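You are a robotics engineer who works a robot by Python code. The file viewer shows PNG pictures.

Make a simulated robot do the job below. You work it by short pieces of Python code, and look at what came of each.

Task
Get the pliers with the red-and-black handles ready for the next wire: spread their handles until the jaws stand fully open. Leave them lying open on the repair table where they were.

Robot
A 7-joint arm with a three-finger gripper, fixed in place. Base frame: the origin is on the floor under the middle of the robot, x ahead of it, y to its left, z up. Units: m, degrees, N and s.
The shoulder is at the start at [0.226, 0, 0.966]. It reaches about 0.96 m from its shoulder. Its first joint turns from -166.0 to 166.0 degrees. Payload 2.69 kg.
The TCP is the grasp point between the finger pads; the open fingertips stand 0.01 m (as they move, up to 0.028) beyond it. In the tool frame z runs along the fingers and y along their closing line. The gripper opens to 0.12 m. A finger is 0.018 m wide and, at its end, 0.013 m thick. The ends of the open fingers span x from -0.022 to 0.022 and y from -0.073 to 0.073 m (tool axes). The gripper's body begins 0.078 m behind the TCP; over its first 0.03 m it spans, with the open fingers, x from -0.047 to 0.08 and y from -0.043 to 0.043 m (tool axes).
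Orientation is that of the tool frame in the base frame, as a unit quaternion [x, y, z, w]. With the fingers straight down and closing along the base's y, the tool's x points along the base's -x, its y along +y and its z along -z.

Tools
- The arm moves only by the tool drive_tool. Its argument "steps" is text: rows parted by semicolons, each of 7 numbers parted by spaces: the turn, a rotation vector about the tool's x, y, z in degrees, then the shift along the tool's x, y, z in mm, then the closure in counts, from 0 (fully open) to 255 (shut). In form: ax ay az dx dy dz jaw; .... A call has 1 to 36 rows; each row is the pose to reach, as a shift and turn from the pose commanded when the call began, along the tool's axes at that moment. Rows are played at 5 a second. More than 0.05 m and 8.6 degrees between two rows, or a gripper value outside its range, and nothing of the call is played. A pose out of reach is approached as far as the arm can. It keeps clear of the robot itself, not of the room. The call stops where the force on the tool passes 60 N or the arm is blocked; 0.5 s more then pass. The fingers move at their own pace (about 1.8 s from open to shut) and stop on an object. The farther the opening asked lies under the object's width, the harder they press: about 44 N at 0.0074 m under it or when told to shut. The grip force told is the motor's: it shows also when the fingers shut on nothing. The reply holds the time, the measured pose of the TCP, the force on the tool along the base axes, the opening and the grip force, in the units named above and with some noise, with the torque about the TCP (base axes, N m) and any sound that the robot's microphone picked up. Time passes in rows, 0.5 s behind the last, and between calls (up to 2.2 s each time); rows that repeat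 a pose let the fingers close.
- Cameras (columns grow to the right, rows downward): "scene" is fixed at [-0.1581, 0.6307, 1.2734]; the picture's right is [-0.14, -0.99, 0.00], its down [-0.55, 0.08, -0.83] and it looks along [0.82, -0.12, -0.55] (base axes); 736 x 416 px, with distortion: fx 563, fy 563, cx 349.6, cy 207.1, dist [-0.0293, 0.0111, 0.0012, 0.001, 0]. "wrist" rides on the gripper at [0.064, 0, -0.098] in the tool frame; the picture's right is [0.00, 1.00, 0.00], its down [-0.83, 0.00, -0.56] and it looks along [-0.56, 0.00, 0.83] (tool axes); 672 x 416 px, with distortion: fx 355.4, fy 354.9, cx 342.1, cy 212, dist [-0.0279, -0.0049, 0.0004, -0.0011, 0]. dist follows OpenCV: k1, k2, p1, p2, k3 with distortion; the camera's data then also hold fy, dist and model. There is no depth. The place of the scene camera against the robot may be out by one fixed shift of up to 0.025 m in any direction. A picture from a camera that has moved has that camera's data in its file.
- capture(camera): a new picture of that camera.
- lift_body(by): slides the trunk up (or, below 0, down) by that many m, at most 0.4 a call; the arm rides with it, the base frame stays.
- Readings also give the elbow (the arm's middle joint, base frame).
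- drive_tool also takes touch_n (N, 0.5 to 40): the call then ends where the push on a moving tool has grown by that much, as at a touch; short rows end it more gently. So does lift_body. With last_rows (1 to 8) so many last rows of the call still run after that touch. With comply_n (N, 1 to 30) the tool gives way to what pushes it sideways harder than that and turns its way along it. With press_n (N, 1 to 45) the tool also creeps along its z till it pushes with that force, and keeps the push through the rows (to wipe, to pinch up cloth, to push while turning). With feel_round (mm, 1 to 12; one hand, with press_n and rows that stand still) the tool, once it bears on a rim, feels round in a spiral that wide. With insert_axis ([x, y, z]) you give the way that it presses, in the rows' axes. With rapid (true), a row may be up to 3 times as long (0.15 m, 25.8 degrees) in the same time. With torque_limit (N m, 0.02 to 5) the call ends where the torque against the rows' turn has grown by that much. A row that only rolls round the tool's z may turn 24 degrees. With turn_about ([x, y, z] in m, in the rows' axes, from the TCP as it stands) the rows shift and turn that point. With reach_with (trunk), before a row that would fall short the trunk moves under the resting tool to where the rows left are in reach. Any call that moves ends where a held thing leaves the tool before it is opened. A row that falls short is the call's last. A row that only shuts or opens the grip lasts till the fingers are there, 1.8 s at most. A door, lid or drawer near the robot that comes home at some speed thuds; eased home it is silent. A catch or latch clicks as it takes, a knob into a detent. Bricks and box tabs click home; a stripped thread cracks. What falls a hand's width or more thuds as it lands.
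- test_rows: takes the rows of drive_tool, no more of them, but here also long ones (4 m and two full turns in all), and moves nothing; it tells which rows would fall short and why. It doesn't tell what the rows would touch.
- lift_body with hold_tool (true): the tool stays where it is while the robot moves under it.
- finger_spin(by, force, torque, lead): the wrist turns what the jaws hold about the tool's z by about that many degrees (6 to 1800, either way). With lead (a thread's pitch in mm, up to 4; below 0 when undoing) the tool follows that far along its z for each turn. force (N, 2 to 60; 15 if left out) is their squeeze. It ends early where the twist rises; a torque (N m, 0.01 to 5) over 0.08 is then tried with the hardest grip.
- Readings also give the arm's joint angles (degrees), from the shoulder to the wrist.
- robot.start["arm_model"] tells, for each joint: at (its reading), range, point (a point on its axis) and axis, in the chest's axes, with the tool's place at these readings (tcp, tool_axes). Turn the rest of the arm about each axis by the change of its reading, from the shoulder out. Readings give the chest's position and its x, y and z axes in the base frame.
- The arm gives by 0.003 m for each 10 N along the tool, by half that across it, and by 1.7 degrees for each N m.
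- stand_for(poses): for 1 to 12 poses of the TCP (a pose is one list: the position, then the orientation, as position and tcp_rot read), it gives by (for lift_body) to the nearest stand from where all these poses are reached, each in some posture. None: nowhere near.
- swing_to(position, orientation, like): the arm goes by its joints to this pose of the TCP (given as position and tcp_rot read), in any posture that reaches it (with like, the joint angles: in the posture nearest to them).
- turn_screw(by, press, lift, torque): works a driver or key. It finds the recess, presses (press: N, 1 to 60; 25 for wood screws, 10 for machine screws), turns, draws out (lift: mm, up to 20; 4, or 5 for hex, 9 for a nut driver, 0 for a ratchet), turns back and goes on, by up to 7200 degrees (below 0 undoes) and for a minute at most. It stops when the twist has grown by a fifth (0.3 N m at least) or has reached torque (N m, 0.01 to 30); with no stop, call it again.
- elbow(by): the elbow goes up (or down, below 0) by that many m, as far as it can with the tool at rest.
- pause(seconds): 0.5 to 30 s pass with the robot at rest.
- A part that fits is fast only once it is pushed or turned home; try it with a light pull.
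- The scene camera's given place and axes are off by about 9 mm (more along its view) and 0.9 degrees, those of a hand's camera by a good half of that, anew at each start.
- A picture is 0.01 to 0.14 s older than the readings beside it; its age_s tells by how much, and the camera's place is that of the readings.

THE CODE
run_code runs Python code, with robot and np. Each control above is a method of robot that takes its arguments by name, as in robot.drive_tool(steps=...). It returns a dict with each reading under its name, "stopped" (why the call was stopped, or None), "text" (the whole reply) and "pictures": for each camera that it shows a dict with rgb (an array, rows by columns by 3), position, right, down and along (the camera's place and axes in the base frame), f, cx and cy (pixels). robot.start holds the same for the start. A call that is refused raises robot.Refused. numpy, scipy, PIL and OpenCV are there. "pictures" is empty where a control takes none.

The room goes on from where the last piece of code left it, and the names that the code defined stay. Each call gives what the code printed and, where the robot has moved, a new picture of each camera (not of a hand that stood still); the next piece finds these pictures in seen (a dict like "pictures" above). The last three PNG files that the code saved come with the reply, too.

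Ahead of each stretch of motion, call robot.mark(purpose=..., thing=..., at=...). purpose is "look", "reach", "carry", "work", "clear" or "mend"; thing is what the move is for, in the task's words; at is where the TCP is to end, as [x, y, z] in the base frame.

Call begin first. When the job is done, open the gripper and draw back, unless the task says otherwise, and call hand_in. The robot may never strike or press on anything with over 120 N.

Request:
begin()

```text
The code runs in /workdir/runs/start0.
clock: 0.0
position: [0.2031, 0.4554, 0.9428]
tcp_rot: [-0.001, 1.0, 0.001, 0.0]
contact_force: [-0.1, 0.2, 0.3]
wrist_torque: [0.0, -0.02, -0.01]
width: 0.1201
finger_force: 0.1
joint angles: [-37.4, 108.6, -72.4, 103.2, 112.6, -101.9, 146.0]
elbow: [0.4741, 0.2332, 1.0908]
trunk travel left (down, up): [-0.543, 0.07]
chest position: [0.1262, -0.0009, 0.9654]
chest axes: [[1.0, 0.0, 0.0], [0.0, 1.0, 0.0], [0.0, 0.0, 1.0]]
at 0 s; pictures: scene, wrist
```

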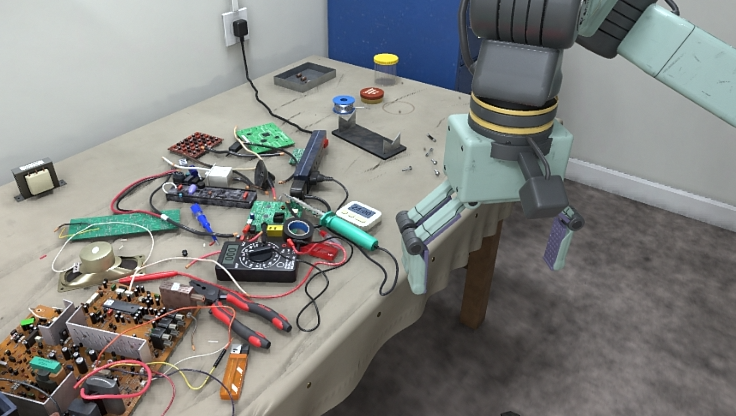

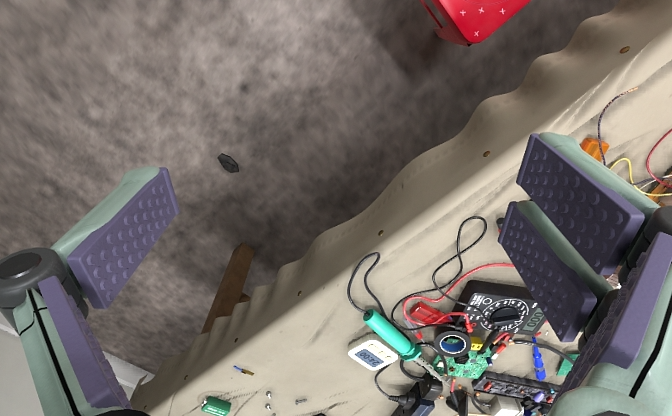

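```python
from PIL import Image
import cv2
S=robot.start
print(S.keys())
for k,v in S['pictures'].items():
    print(k,{a:b for a,b in v.items() if a!='rgb'})
print(S['arm_model'])
sc=S['pictures']['scene']['rgb']
Image.fromarray(sc).crop((150,240,350,400)).resize((1200,960),Image.LANCZOS).save('a.png')
Image.fromarray(sc).resize((1472,832),Image.LANCZOS).save('b.png')
Image.fromarray(S['pictures']['wrist']['rgb']).resize((1344,832),Image.LANCZOS).save('c.png')
```

```text
dict_keys(['stopped', 'text', 'clock', 'position', 'tcp_rot', 'contact_force', 'wrist_torque', 'width', 'finger_force', 'joint angles', 'elbow', 'trunk travel left (down, up)', 'chest position', 'chest axes', 'pictures', 'arm_model'])
scene {'position': array([-0.1581,  0.6307,  1.2734]), 'right': array([-0.1435, -0.9897,  0.    ]), 'down': array([-0.5468,  0.0793, -0.8335]), 'along': array([ 0.8248, -0.1196, -0.5526]), 'f': 563.0, 'cx': 349.6, 'cy': 207.1, 'fy': 563.0, 'dist': array([-0.0293,  0.0111,  0.0012,  0.001 ,  0.    ]), 'model': 'radial', 'age_s': 0.028}
wrist {'position': array([0.1387, 0.4549, 1.0405]), 'right': array([-4.1e-03,  1.0e+00,  2.0e-04]), 'down': array([0.8312, 0.0034, 0.556 ]), 'along': array([ 0.556 ,  0.0025, -0.8312]), 'f': 355.4, 'cx': 342.1, 'cy': 212.0, 'fy': 354.9, 'dist': array([-0.0279, -0.0049,  0.0004, -0.0011,  0.    ]), 'model': 'radial', 'age_s': 0.04}
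{'at': [-37.39, 108.61, -72.4, 103.23, 112.64, -101.88, 145.97], 'range': [[-164.0, 164.0], [-66.0, 124.0], [-147.0, 147.0], [2.0, 147.0], [-164.0, 164.0], [-115.0, 115.0], [-172.0, 172.0]], 'point': [[0.1, 0.0, 0.1], [0.1, 0.0, 0.0], [0.1813, 0.0622, 0.0345], [0.3479, 0.2318, 0.125], [0.2751, 0.3204, 0.162], [0.0767, 0.4547, 0.2124], [0.0767, 0.4547, 0.1424]], 'axis': [[0.0, 0.0, -1.0], [0.6073, -0.7945, 0.0], [0.7529, 0.5755, 0.3192], [-0.0581, -0.425, 0.9033], [-0.8105, 0.5484, 0.2059], [0.5604, 0.8282, -0.0004], [-0.0002, -0.0003, -1.0]], 'slides': [False, False, False, False, False, False, False], 'tcp': [0.0767, 0.4546, -0.023], 'tool_axes': [[-1.0, 0.0008, 0.0002], [0.0008, 1.0, -0.0003], [-0.0002, -0.0003, -1.0]]}
at 0 s; pictures: a.png, b.png, c.png
```

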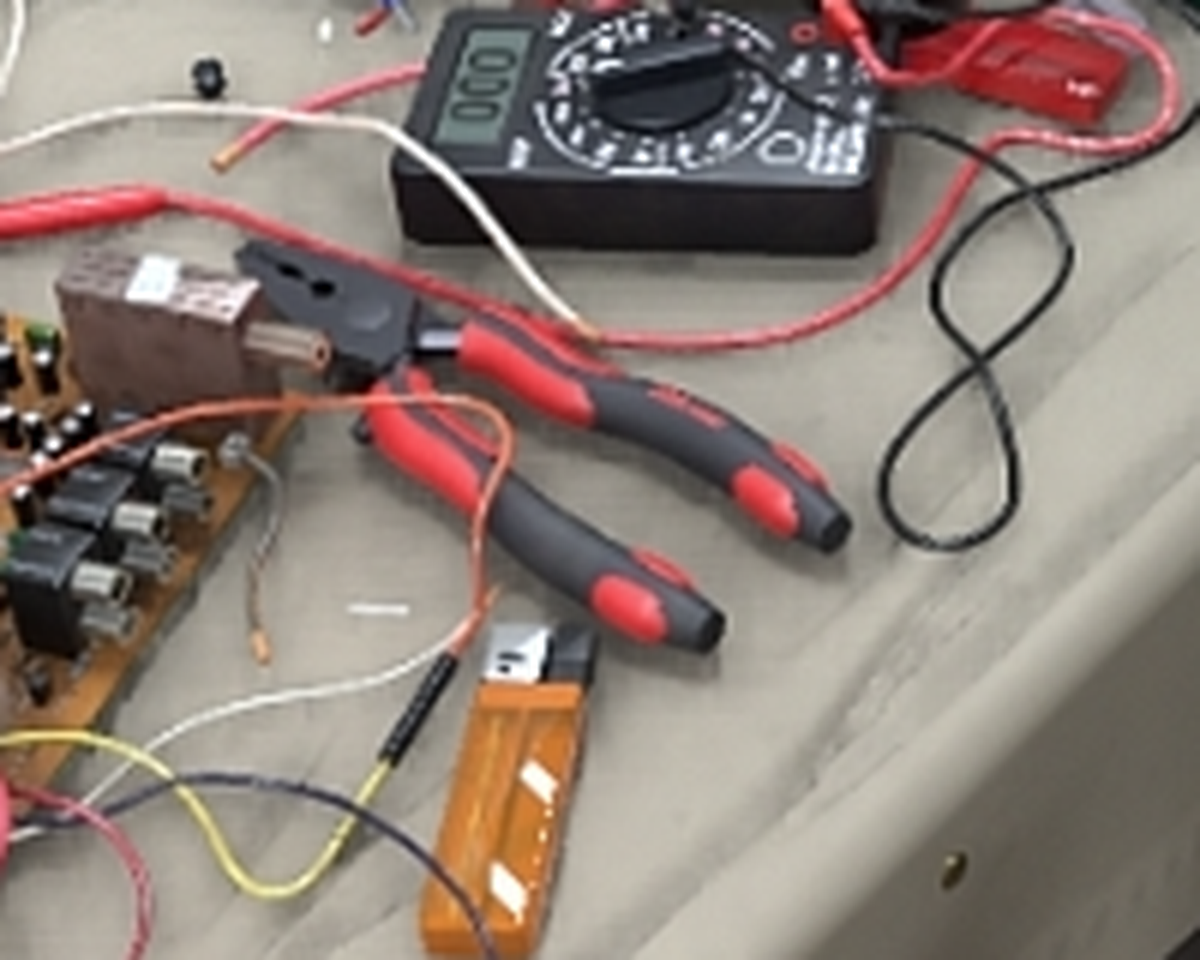

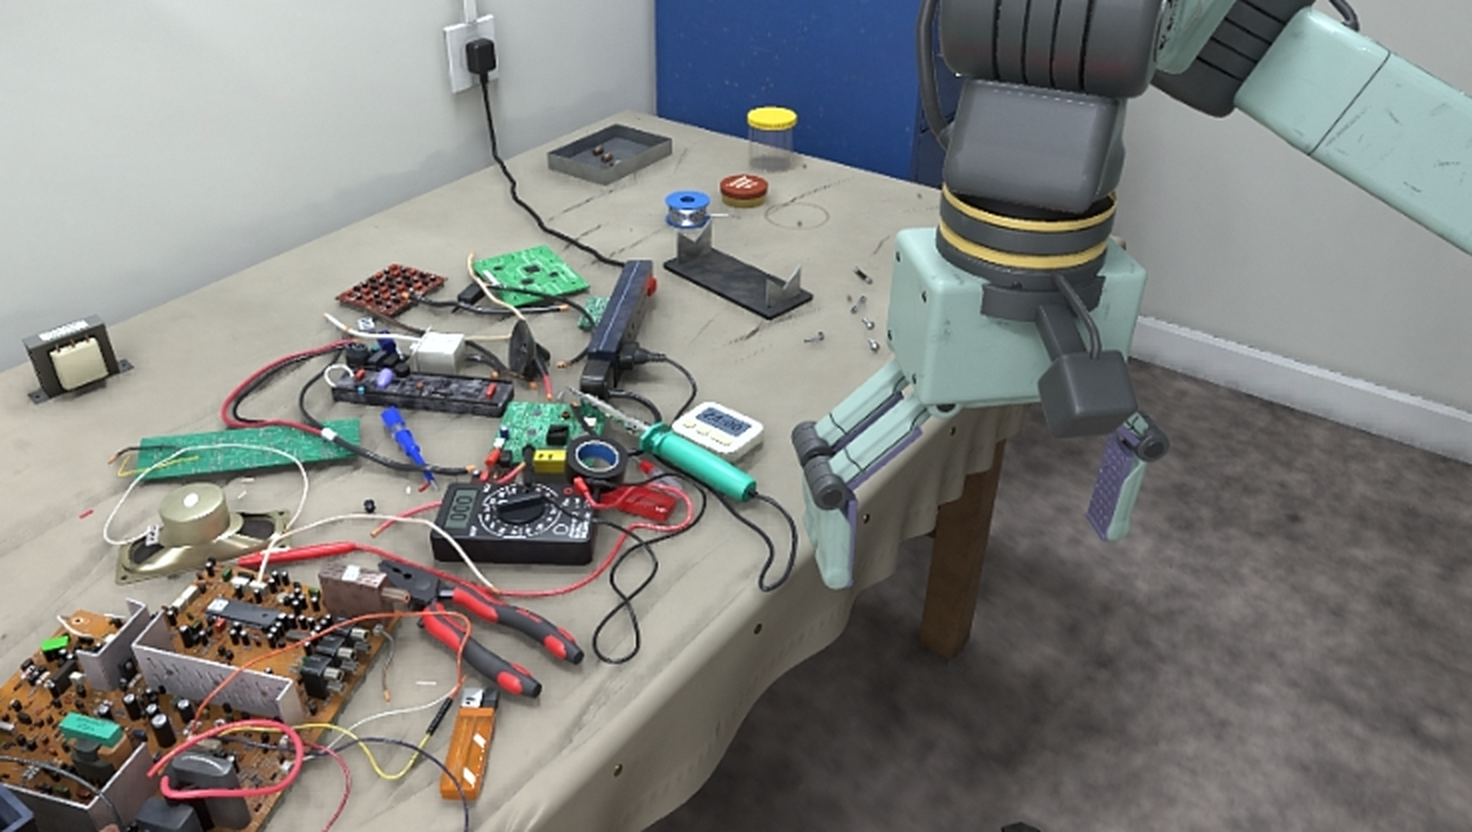

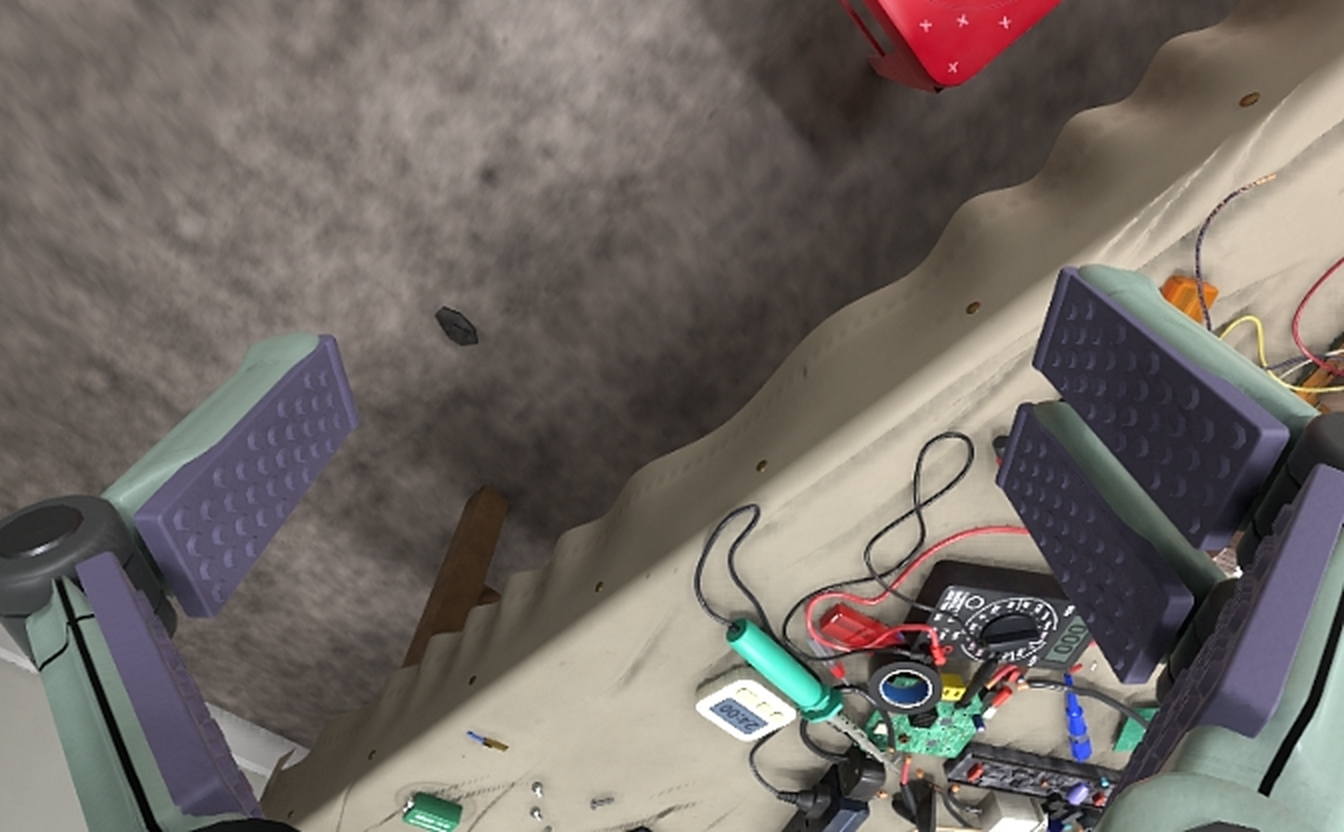

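```python
from scipy.spatial.transform import Rotation as R
def ray(c,u,v):
    K=np.array([[c['f'],0,c['cx']],[0,c['fy'],c['cy']],[0,0,1]])
    p=cv2.undistortPoints(np.array([[[u,v]]],float),K,np.array(c['dist']))[0,0]
    d=p[0]*np.array(c['right'])+p[1]*np.array(c['down'])+np.array(c['along'])
    return np.array(c['position']),d/np.linalg.norm(d)
def proj(c,P):
    P=np.atleast_2d(P)-c['position']
    Q=np.stack([P@c['right'],P@c['down'],P@c['along']],1)
    K=np.array([[c['f'],0,c['cx']],[0,c['fy'],c['cy']],[0,0,1]])
    return cv2.projectPoints(Q,np.zeros(3),np.zeros(3),K,np.array(c['dist']))[0][:,0]
def tri(*rays):
    A=np.zeros((3,3));b=np.zeros(3)
    for o,d in rays:
        M=np.eye(3)-np.outer(d,d);A+=M;b+=M@o
    P=np.linalg.solve(A,b)
    return P,[np.linalg.norm(np.cross(P-o,d)) for o,d in rays]
def onz(c,u,v,z):
    o,d=ray(c,u,v);return o+d*(z-o[2])/d[2]
cs=S['pictures']['scene'];cw=S['pictures']['wrist']
np.set_printoptions(precision=4,suppress=True)
for n,a,b in [('dial',(260.5,252),(505,316)),('timer',(361.5,210.5),(370,358)),('loop',(308,331),(478,217)),('tape',(298,227),(453,343)),('cross',(313.5,299.5),(459,254)),('ironloop',(383,295),(376,253)),('stud',(379,314),(486.5,153.5)),('stud2',(309,385),(624.5,49.5)),('tip',(288.5,328.5),(498,221))]:
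    print(n,tri(ray(cs,*a),ray(cw,*b)))
```

```text
dial (array([0.5053, 0.666 , 0.749 ]), [np.float64(0.010783211986155521), np.float64(0.010783211986155603)])
timer (array([0.6147, 0.4979, 0.7345]), [np.float64(0.01024213642892999), np.float64(0.010242136428930104)])
loop (array([0.3617, 0.6067, 0.7283]), [np.float64(0.007454241678191481), np.float64(0.007454241678191463)])
tape (array([0.5582, 0.6074, 0.7507]), [np.float64(0.01093216813595835), np.float64(0.01093216813595847)])
cross (array([0.4132, 0.5946, 0.7323]), [np.float64(0.009078989913924038), np.float64(0.009078989913923785)])
ironloop (array([0.4078, 0.4979, 0.7349]), [np.float64(0.007869678863302145), np.float64(0.007869678863302065)])
stud (array([0.2242, 0.538 , 0.8769]), [np.float64(0.013172654862004555), np.float64(0.01317265486200491)])
stud2 (array([0.1757, 0.6123, 0.846 ]), [np.float64(0.011912066913441773), np.float64(0.011912066913441662)])
tip (array([0.3691, 0.6315, 0.7272]), [np.float64(0.008666571251708608), np.float64(0.008666571251708418)])
at 0 s; pictures: none, as the robot has not moved
```

```python
for n,a in [('jaw',(190,282.5)),('pivot',(211,292.5)),('h1',(289,328)),('h2',(268,345)),('h1mid',(260,309)),('h2mid',(241,331)),('lighter1',(249,346)),('lighter2',(231,346)),('mm1',(218,281)),('mm2',(295,282))]:
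    print(n,onz(cs,*a,0.73))
def Rm(r): return R.from_quat(r['tcp_rot']).as_matrix()
M=Rm(S);p=np.array(S['position'])
im=Image.fromarray(sc).crop((380,170,620,320)).resize((1440,900),Image.LANCZOS)
from PIL import ImageDraw
d=ImageDraw.Draw(im)
for q in [(0.022,0.06,0.01),(0.022,0.073,0.01),(-0.022,0.06,0.01),(-0.022,0.073,0.01),(0.009,-0.06,0.01),(-0.009,-0.06,0.01),(0.009,-0.073,0.01),(0.064,0,-0.098)]:
    u,v=proj(cs,p+M@np.array(q))[0];print(q,u,v, proj(cw,p+M@np.array(q))[0])
    x,y=(u+.5-380)*6,(v+.5-170)*6
    d.ellipse((x-4,y-4,x+4,y+4),fill='red')
im.save('a.png')
```

```text
jaw [0.4898 0.7718 0.73  ]
pivot [0.4636 0.7401 0.73  ]
h1 [0.3786 0.6338 0.73  ]
h2 [0.3526 0.662  0.73  ]
h1mid [0.42   0.6713 0.73  ]
h2mid [0.3821 0.6966 0.73  ]
lighter1 [0.3543 0.6861 0.73  ]
lighter2 [0.3575 0.7089 0.73  ]
mm1 [0.4874 0.7314 0.73  ]
mm2 [0.4692 0.6201 0.73  ]
(0.022, 0.06, 0.01) 426.11165880891315 311.3675188862211 [529.3226 136.1149]
(0.022, 0.073, 0.01) 411.2950639694686 312.91997824963124 [568.6285 136.597 ]
(-0.022, 0.06, 0.01) 413.81905121698196 277.9584265880671 [496.5102 243.061 ]
(-0.022, 0.073, 0.01) 399.99724331937085 279.2953323310798 [529.2821 243.0762]
(0.009, -0.06, 0.01) 551.5081719638723 287.66056790246955 [166.7105 171.0152]
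(-0.009, -0.06, 0.01) 543.0108613352686 274.80228774377593 [179.8391 214.6297]
(0.009, -0.073, 0.01) 564.9937542652672 286.25926040082857 [129.2725 171.0678]
(0.064, 0, -0.098) 536.3278603538273 231.98960972686652 [2007982.042  5747475.6509]
at 0 s; pictures: a.png
```

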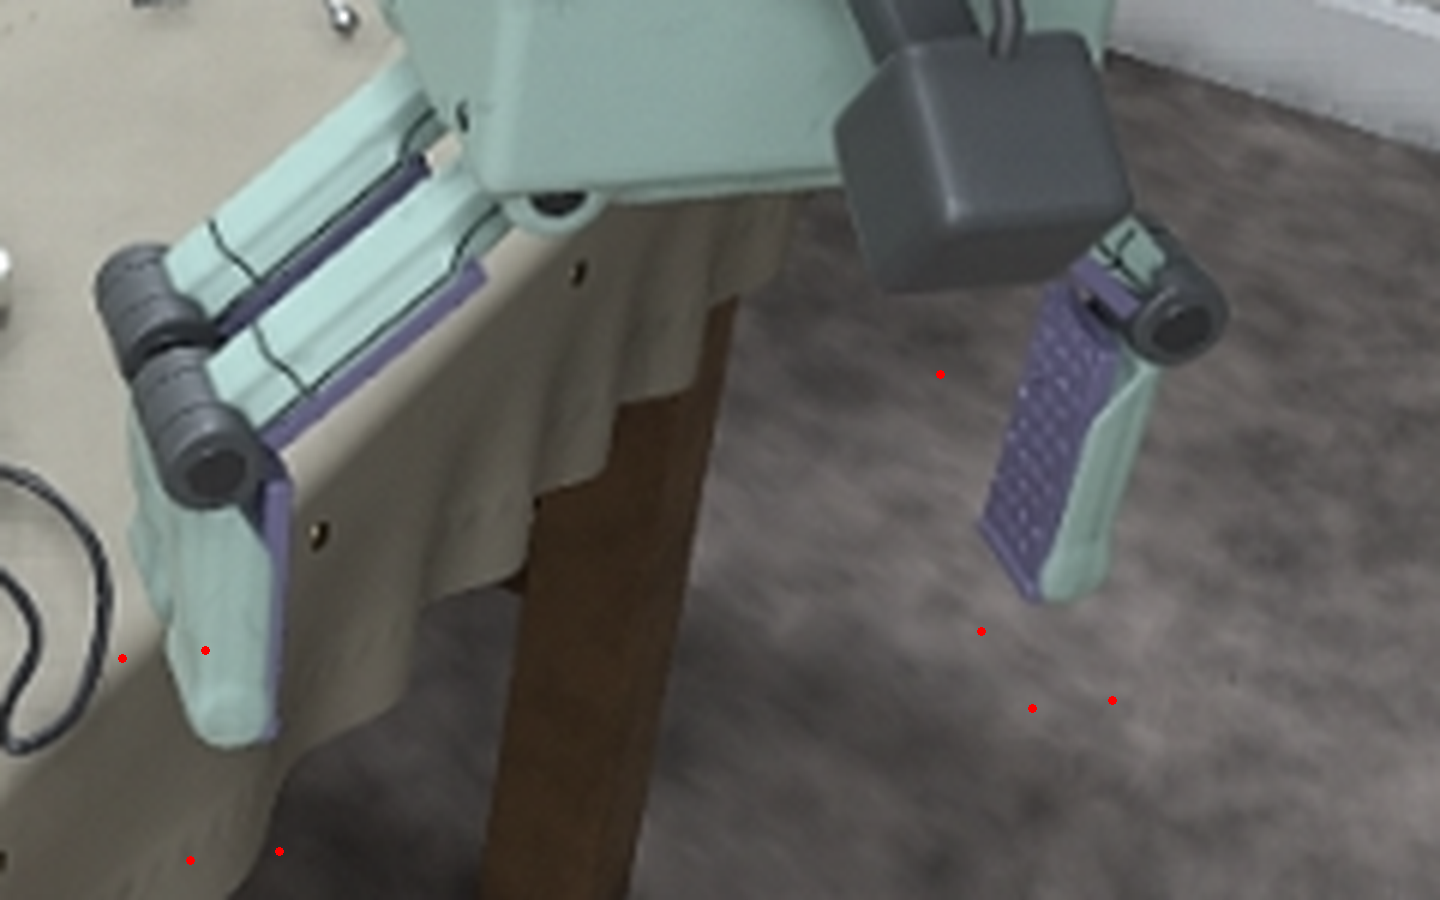

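```python
from scipy.optimize import least_squares
def adj(c,x):
    c=dict(c);Q=R.from_rotvec(x[3:6]).as_matrix()
    c['position']=c['position']+x[:3]
    for k in('right','down','along'):c[k]=Q@c[k]
    return c
pairs=[((260.5,252),(505,316)),((361.5,210.5),(370,358)),((308,331),(478,217)),((298,227),(453,343)),((313,299.5),(459,254)),((383,295),(376,253))]
def un(x,y):return (x/6+380-.5,y/6+170-.5)
fing=[((0.022,0.06,0.01),un(277,738)),((0.009,-0.06,0.01),un(1028,602)),((-0.009,-0.06,0.01),un(978,528))]
def res(x):
    c=adj(cs,x);w=adj(cw,x[6:]);r=[]
    for a,b in pairs:
        P,_=tri(ray(c,*a),ray(w,*b));r+=list(proj(c,P)[0]-a)+list(proj(w,P)[0]-b)
    for q,a in fing:r+=list((proj(c,p+M@np.array(q))[0]-a)/1.5)
    for q,a in [((0.022,0.06,0.01),(531,133)),((-0.022,0.06,0.01),(498,240)),((0.009,-0.06,0.01),(166,167)),((-0.009,-0.06,0.01),(179,211))]:
        r+=list((proj(w,p+M@np.array(q))[0]-a)/2)
    r+=list(x[:3]/0.015)+list(x[3:6]/0.01)+list(x[6:9]/0.003)+list(x[9:]/0.006)
    return r
o=least_squares(res,np.zeros(12));print(o.x,np.array(o.fun))
c2=adj(cs,o.x);w2=adj(cw,o.x[6:])
for a,b in pairs:print(tri(ray(c2,*a),ray(w2,*b))[0])
for n,a in [('jaw',(190,282.5)),('pivot',(211,292.5)),('h1',(289,328)),('h2',(268,345)),('h1mid',(260,309)),('h2mid',(241,331))]:
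    print(n,onz(c2,*a,0.73))
def Rdown(yaw):
    return R.from_euler('z',yaw,degrees=True).as_matrix()@np.diag([-1,1,-1.])
def rows(p0,M0,poses):
    out=[]
    for P,Q,j in poses:
        rv=R.from_matrix(M0.T@Q).as_rotvec(degrees=True);d=M0.T@(np.array(P)-p0)*1000
        out.append(' '.join('%.2f'%v for v in list(rv)+list(d))+' %d'%j)
    return '; '.join(out)
print(robot.test_rows(steps=rows(p,M,[((0.37,0.665,0.83),Rdown(45),0),((0.37,0.665,0.75),Rdown(45),0)]))['text'])
```

```text
[-0.0086 -0.0009 -0.0095  0.0017  0.007   0.0051  0.0011 -0.     -0.0001
 -0.001  -0.0021 -0.0003] [ 0.0743  0.5975  0.1476  0.6552  0.0074 -0.1348  0.0463 -0.2302 -0.3565
 -0.6703 -0.3719 -0.8465  0.0302  0.4813  0.0735  0.5216  0.0483  0.1886
  0.0718  0.1631 -0.165  -0.2578 -0.1404 -0.381   0.0525 -0.0302  0.1916
  0.1021  0.1779  0.0259  0.0076 -0.3998 -0.1503  0.1387  0.1008  0.2107
  0.2376  0.2318 -0.5745 -0.0602 -0.6366  0.1712  0.6963  0.5094  0.3669
 -0.0053 -0.0268 -0.167  -0.3574 -0.0453]
[0.5123 0.6711 0.7322]
[0.6234 0.499  0.7181]
[0.3709 0.6121 0.7041]
[0.5656 0.611  0.7346]
[0.4257 0.5999 0.7073]
[0.4297 0.498  0.7   ]
jaw [0.4604 0.7715 0.73  ]
pivot [0.4352 0.7405 0.73  ]
h1 [0.3532 0.6364 0.73  ]
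h2 [0.3279 0.6638 0.73  ]
h1mid [0.3932 0.6732 0.73  ]
h2mid [0.3564 0.6977 0.73  ]
every row is in reach
at 0 s; pictures: scene, wrist
```

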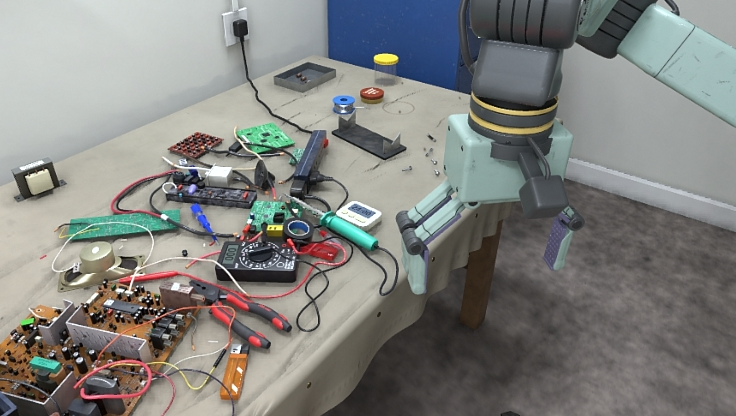

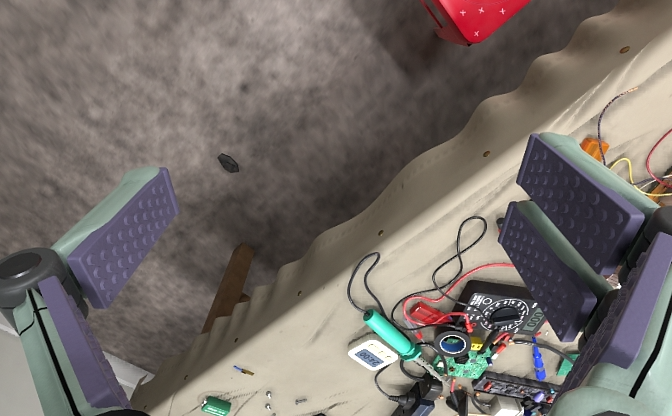

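```python
cur={'p':p.copy(),'M':M.copy(),'j':0}
def path(P,Q,j,n,ease=True):
    out=[];rv=R.from_matrix(Q@cur['M'].T).as_rotvec()
    for i in range(1,n+1):
        t=i/n;s=(1-np.cos(np.pi*t))/2 if ease else t
        out.append((cur['p']+(np.array(P)-cur['p'])*s,R.from_rotvec(rv*s).as_matrix()@cur['M'],round(cur['j']+(j-cur['j'])*t)))
    return out
def go(ps,**k):
    r=robot.drive_tool(steps=rows(cur['p'],cur['M'],ps),**k)
    if r['stopped']: cur.update(p=np.array(r['position']),M=Rm(r),j=ps[-1][2])
    else: cur.update(p=np.array(ps[-1][0]),M=ps[-1][1],j=ps[-1][2])
    print(r['text']);return r
T=[0.368,0.66,0.80]
robot.mark(purpose='reach',thing='pliers with the red-and-black handles',at=T)
r1=go(path(T,Rdown(45),105,13))
```

```text
clock: 3.0
position: [0.3683, 0.6592, 0.8]
tcp_rot: [-0.38, 0.925, -0.002, 0.001]
contact_force: [0.3, 0.3, -0.8]
wrist_torque: [-0.01, 0.02, -0.01]
width: 0.0709
finger_force: 0.1
joint angles: [-51.7, 94.4, -85.6, 52.2, 90.6, -96.4, 59.5]
elbow: [0.4204, 0.3013, 0.9975]
joints allow a turn about the tool's z of: [110.0, -230.0]
trunk travel left (down, up): [-0.543, 0.07]
chest position: [0.1261, -0.0009, 0.9653]
chest axes: [[1.0, 0.0, 0.0001], [0.0, 1.0, -0.0001], [-0.0001, 0.0001, 1.0]]
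at 3 s; pictures: scene, wrist
```

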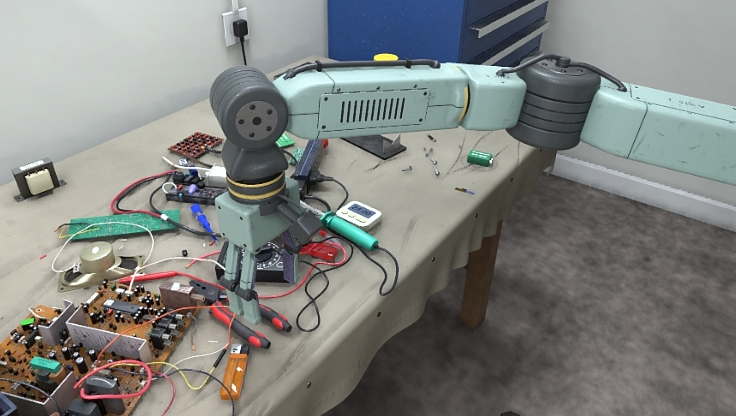

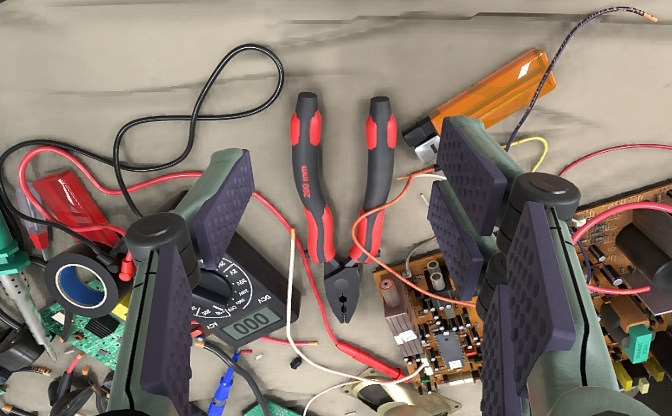

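```python
w1=seen['wrist'];s1=seen['scene']
def crop(c,box,k,name):
    im=Image.fromarray(c['rgb']).crop(box).resize(((box[2]-box[0])*k,(box[3]-box[1])*k),Image.LANCZOS);im.save(name);return im
crop(w1,(230,50,530,340),4,'a.png')
crop(s1,(170,220,350,400),6,'b.png')
w1a=dict(w1)
def adjw(w,Mt):
    # carry the mount correction along with the tool
    A=Mt@M.T
    return adj(w,np.r_[A@o.x[6:9],A@o.x[9:12]])
w1a=adjw(w1,Rm(r1))
for n,a,b in [('jaw',(190,282.5),(344,322)),('pivot',(211,292.5),(342.5,283)),('hole',(203.3,287.7),(343.5,300)),('h1',(289,328),(307.5,95)),('h2',(268,345),(380,99)),('loop',(308,331),(265,47)),('cross',(313,299.5),(194.5,117.5)),('whitetip',(248.5,295.3),(293,231))]:
    print(n,tri(ray(c2,*a),ray(w1a,*b)))
for n,a,b in [('cross',(459,254),(194.5,117.5)),('purple tip',(637,88.5),(656,19.5)),('tape',(453,343),(80,284))]:
    print(n,tri(ray(w2,*a),ray(w1a,*b)),tri(ray(cw,*a),ray(w1,*b)))
```

```text
jaw (array([0.4867, 0.7776, 0.7094]), [np.float64(0.0013664056323318644), np.float64(0.0013664056323318492)])
pivot (array([0.4553, 0.7444, 0.7127]), [np.float64(0.00048567937021719683), np.float64(0.000485679370217208)])
hole (array([0.4657, 0.7558, 0.7144]), [np.float64(0.0007648994122271236), np.float64(0.0007648994122271965)])
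h1 (array([0.3746, 0.6375, 0.7083]), [np.float64(0.0009080266283552614), np.float64(0.0009080266283552016)])
h2 (array([0.3493, 0.6662, 0.7074]), [np.float64(0.0009309049563092112), np.float64(0.0009309049563093293)])
loop (array([0.3743, 0.6097, 0.6991]), [np.float64(0.0018742329050336162), np.float64(0.001874232905033565)])
cross (array([0.4299, 0.6011, 0.7034]), [np.float64(0.0013198106660985704), np.float64(0.0013198106660984809)])
whitetip (array([0.4495, 0.6917, 0.7057]), [np.float64(0.00039221914260181487), np.float64(0.00039221914260168585)])
cross (array([0.4308, 0.6024, 0.7013]), [np.float64(0.0001890476913798875), np.float64(0.00018904769137994323)]) (array([0.4282, 0.6019, 0.7026]), [np.float64(0.0007985388025681896), np.float64(0.0007985388025683591)])
purple tip (array([0.2245, 0.7369, 0.7002]), [np.float64(0.00048271023679038013), np.float64(0.00048271023679045814)]) (array([0.2227, 0.7368, 0.7001]), [np.float64(0.0010581064223470897), np.float64(0.0010581064223471955)])
tape (array([0.5631, 0.6103, 0.7348]), [np.float64(0.0006749802552150884), np.float64(0.0006749802552151009)]) (array([0.5581, 0.6095, 0.7367]), [np.float64(0.000457876361157494), np.float64(0.0004578763611575997)])
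at 3 s; pictures: a.png, b.png
```

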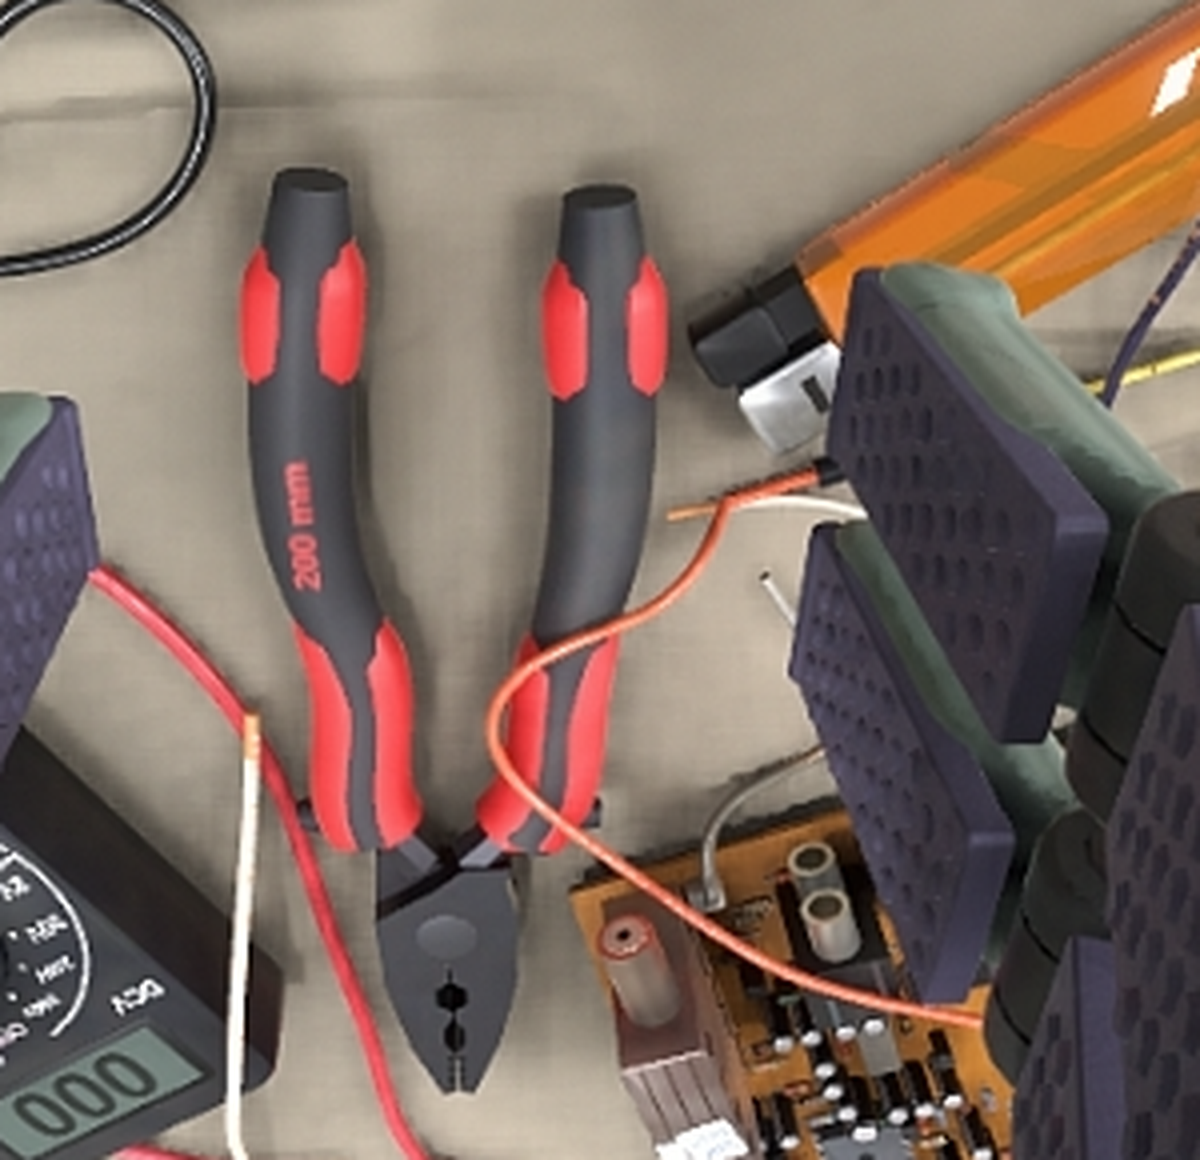

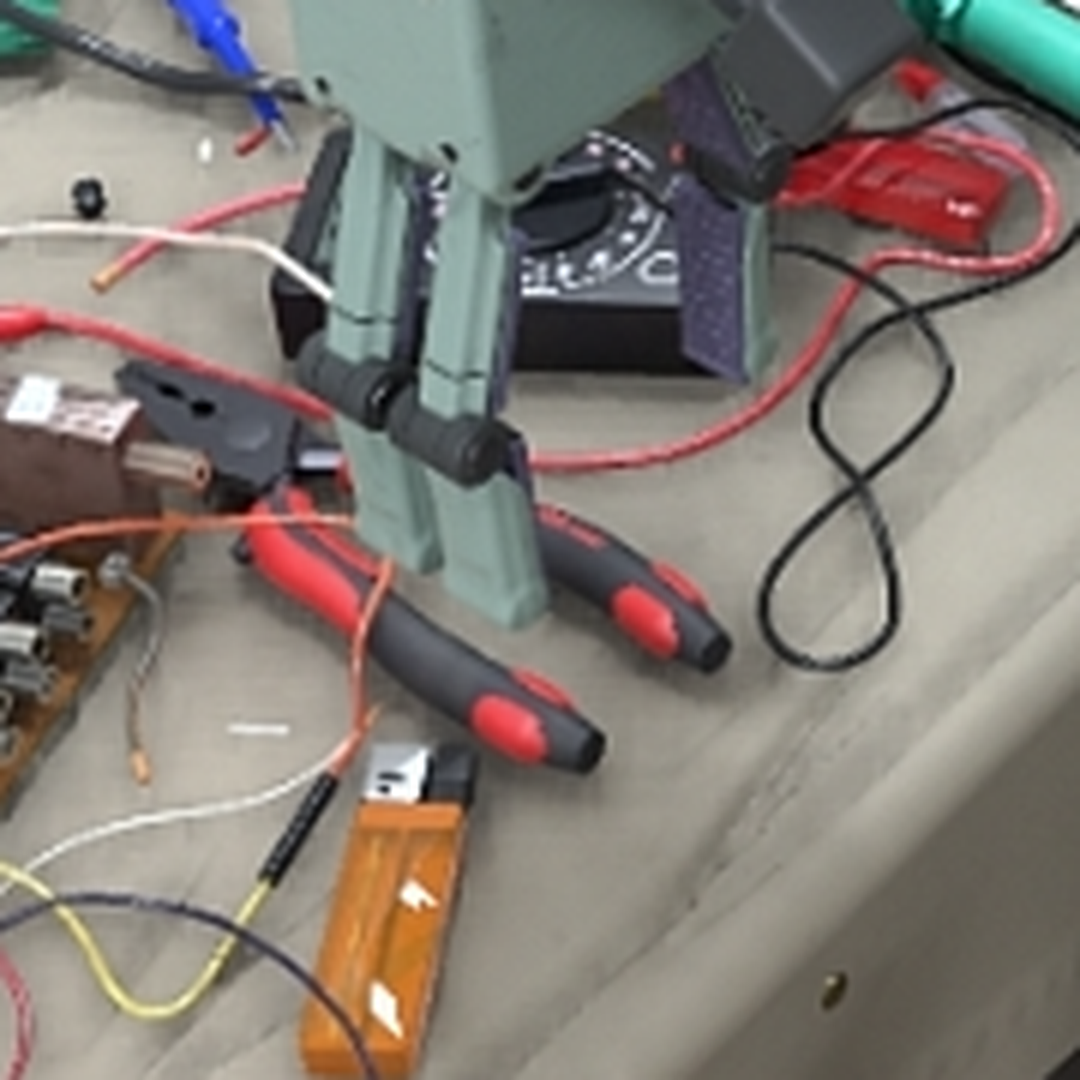

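```python
A=np.array([np.cos(np.pi/4),np.sin(np.pi/4),0]);B=np.array([-A[1],A[0],0]);O=np.array([0.368,0.66,0])
def top(c,z,name,a=(-0.07,0.2),b=(-0.13,0.13),k=4500):
    aa=np.arange(a[0],a[1],1/k);bb=np.arange(b[0],b[1],1/k)
    G=O+aa[:,None,None]*A+bb[None,:,None]*B+np.array([0,0,z])
    P=G-c['position'];X=P@c['right']/(P@c['along']);Y=P@c['down']/(P@c['along'])
    k1,k2,p1,p2,_=c['dist'];r2=X*X+Y*Y;f=1+k1*r2+k2*r2*r2
    u=(X*f+2*p1*X*Y+p2*(r2+2*X*X))*c['f']+c['cx'];v=(Y*f+p1*(r2+2*Y*Y)+2*p2*X*Y)*c['fy']+c['cy']
    im=Image.fromarray(cv2.remap(c['rgb'],u.astype('f4'),v.astype('f4'),cv2.INTER_CUBIC));d=ImageDraw.Draw(im,'RGBA')
    for t in np.arange(-0.2,0.3,0.01):
        y=(t-a[0])*k;x=(t-b[0])*k
        d.line((0,y,im.width,y),fill=(0,255,255,60));d.text((2,y),'%d'%round(t*1000),fill='yellow')
        d.line((x,0,x,im.height),fill=(0,255,255,60));d.text((x,2),'%d'%round(t*1000),fill='yellow')
    im.save(name)
top(w1a,0.708,'a.png');top(c2,0.708,'b.png')
```

```text
at 3 s; pictures: a.png, b.png
```

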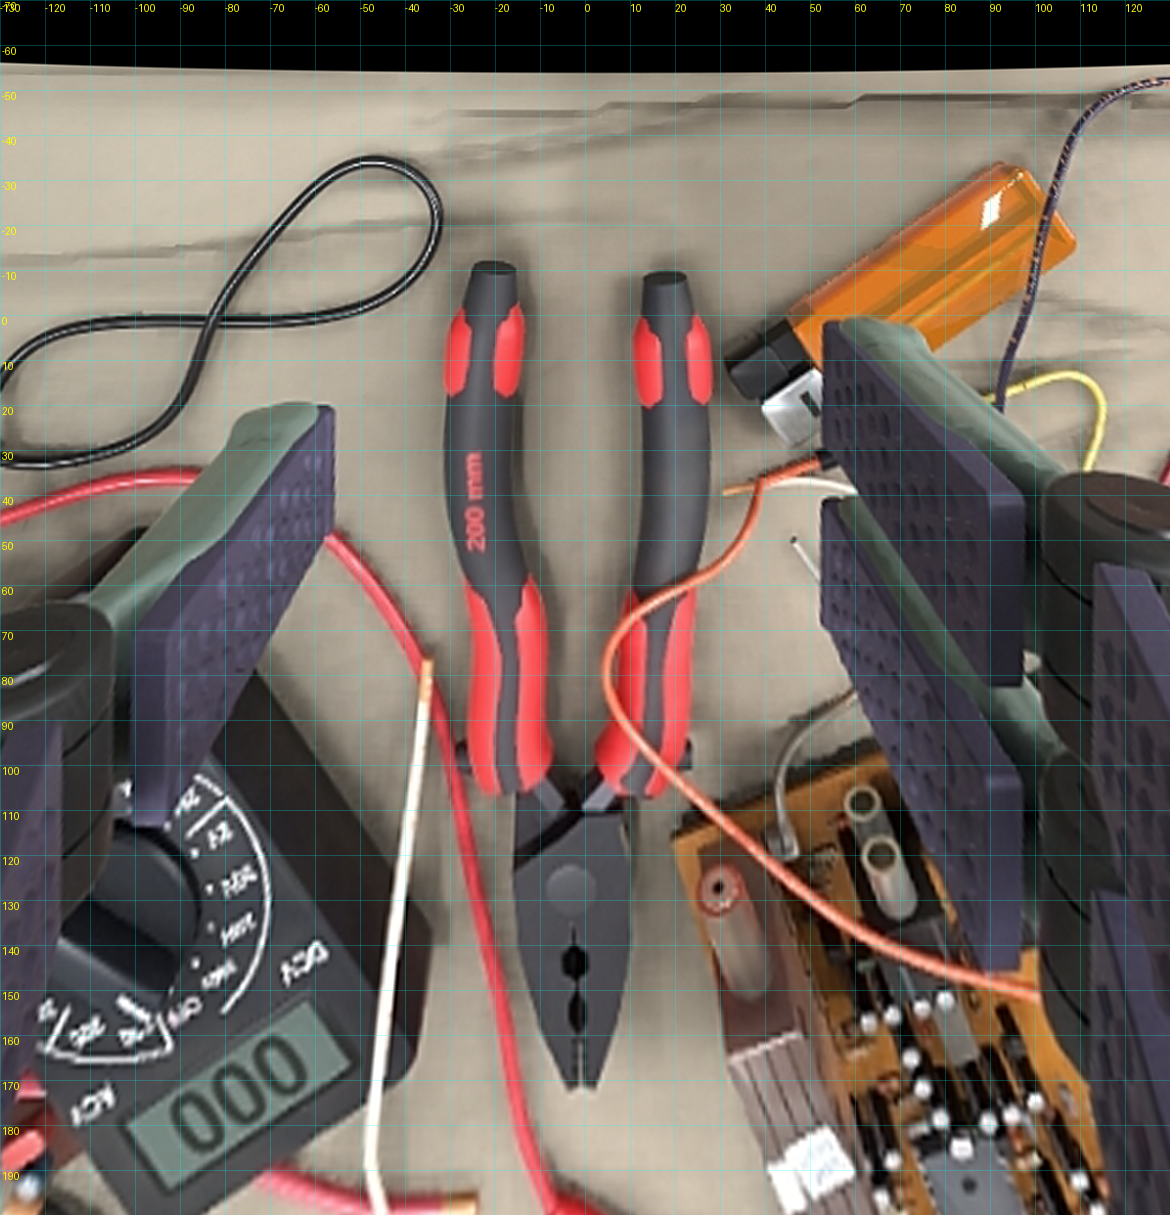

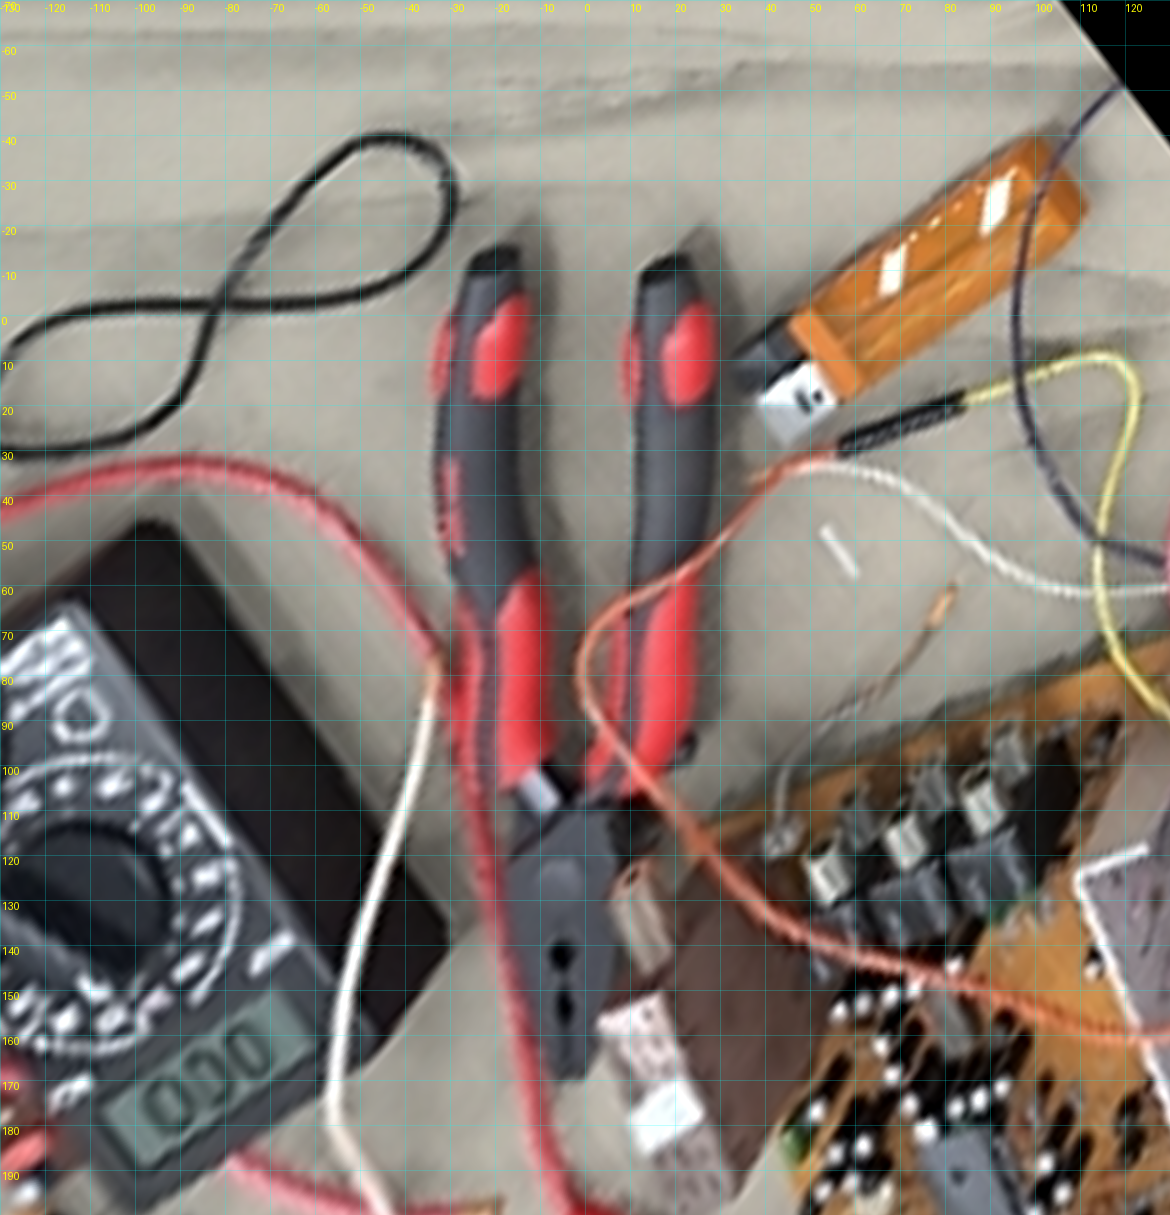

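```python
def ab(a,b,z):return O+A*a/1000+B*b/1000+np.array([0,0,z])
def toab(P):return np.array([(P-O)@A*1000,(P-O)@B*1000,P[2]*1000])
def tool_pt(w,r,u,v,y):
    o_,d=ray(w,u,v);Mt=Rm(r);o_=Mt.T@(o_-np.array(r['position']));d=Mt.T@d
    return o_+d*(y-o_[1])/d[1]
for u,v,y in [(444.5,117,.0355),(427.5,217.5,.0355),(248.5,150,-.0355),(254.5,191,-.0355)]:print(tool_pt(w1a,r1,u,v,y))
robot.mark(purpose='reach',thing='gap between the handles of the pliers',at=[float(v) for v in ab(27,-1.7,0.730)])
r2=go(path(ab(27,-1.7,0.755),Rdown(45),255,8))
```

```text
[0.0206 0.0355 0.0268]
[-0.0233  0.0355  0.0275]
[ 0.0082 -0.0355  0.0257]
[-0.0092 -0.0355  0.0253]
clock: 5.1
position: [0.3878, 0.6759, 0.7539]
tcp_rot: [-0.381, 0.925, 0.001, 0.001]
contact_force: [0.3, -0.2, 0.6]
wrist_torque: [0.02, -0.03, 0.03]
width: 0.0
finger_force: 28.4
joint angles: [-54.9, 90.6, -86.4, 43.3, 87.7, -92.9, 53.5]
elbow: [0.4045, 0.3143, 0.9736]
joints allow a turn about the tool's z of: [120.0, -220.0]
trunk travel left (down, up): [-0.543, 0.07]
chest position: [0.1262, -0.0009, 0.9653]
chest axes: [[1.0, 0.0, 0.0], [0.0, 1.0, 0.0001], [0.0, -0.0001, 1.0]]
at 5 s; pictures: scene, wrist
```

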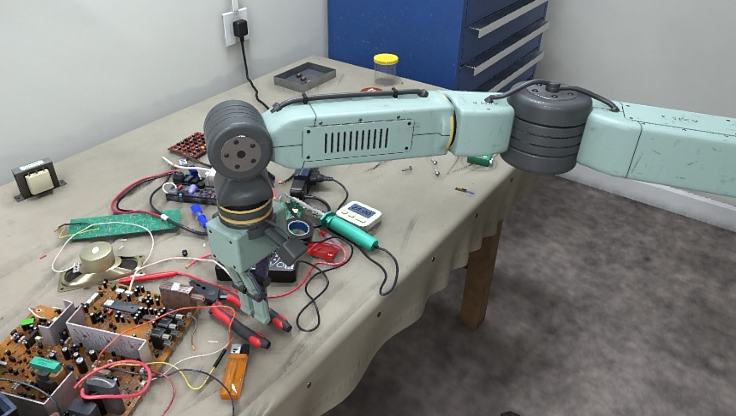

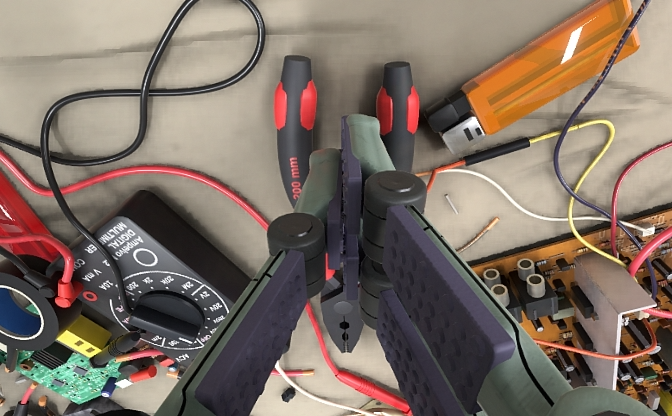

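```python
w2r=seen['wrist'];s2=seen['scene'];w2a=adjw(w2r,Rm(r2))
crop(w2r,(240,30,520,260),5,'a.png')
top(w2a,0.708,'b.png')
crop(s2,(190,240,330,380),8,'c.png')
print(toab(np.array(r2['position'])))
for z in (0.02,0.024,0.026,0.028):
    print(z,[proj(w2a,np.array(r2['position'])+Rm(r2)@np.array(q))[0] for q in [(0.022,0,z),(0.022,0.013,z),(0.009,-0.013,z)]])
for n,a,b in [('cross',(194.5,117.5),(145,92.5)),('hole',(342.5,299),(344.5,324)),('h1',(307.5,94.5),(297,58)),('h2',(380,98.5),(397.5,64.5)),('pin',(421,194),(446.5,196))]:
    P,e=tri(ray(w1a,*a),ray(w2a,*b));print(n,toab(P),e)
P,e=tri(ray(w2a,451.5,205),ray(c2,212.7,341));print(toab(P),e)
```

```text
[ 25.2437  -2.7577 753.9   ]
0.02 [array([344.0003, 115.7413]), array([382.8233, 116.0132]), array([307.0806, 151.3848])]
0.024 [array([343.9891, 111.9355]), array([381.7477, 112.201 ]), array([308.0262, 146.8575])]
0.026 [array([343.9837, 110.1102]), array([381.2315, 110.3725]), array([308.481 , 144.6808])]
0.028 [array([343.9784, 108.3338]), array([380.7291, 108.593 ]), array([308.9243, 142.5592])]
cross [  4.2905 -85.9756 700.1005] [np.float64(0.00015667910796588586), np.float64(0.00015667910796579907)]
hole [153.3747  -2.0102 699.3753] [np.float64(0.00026372099729903356), np.float64(0.0002637209972991309)]
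h1 [ -9.6227 -20.5485 704.6396] [np.float64(0.00012796554676801944), np.float64(0.00012796554676805557)]
h2 [ -6.8247  18.5092 702.331 ] [np.float64(3.561914250499684e-05), np.float64(3.5619142505126534e-05)]
pin [ 56.0613  48.9189 698.4484] [np.float64(6.955604429117214e-05), np.float64(6.955604429122647e-05)]
[ 60.1391  51.7828 699.4378] [np.float64(0.0006170743863110279), np.float64(0.0006170743863112272)]
at 5 s; pictures: a.png, b.png, c.png
```

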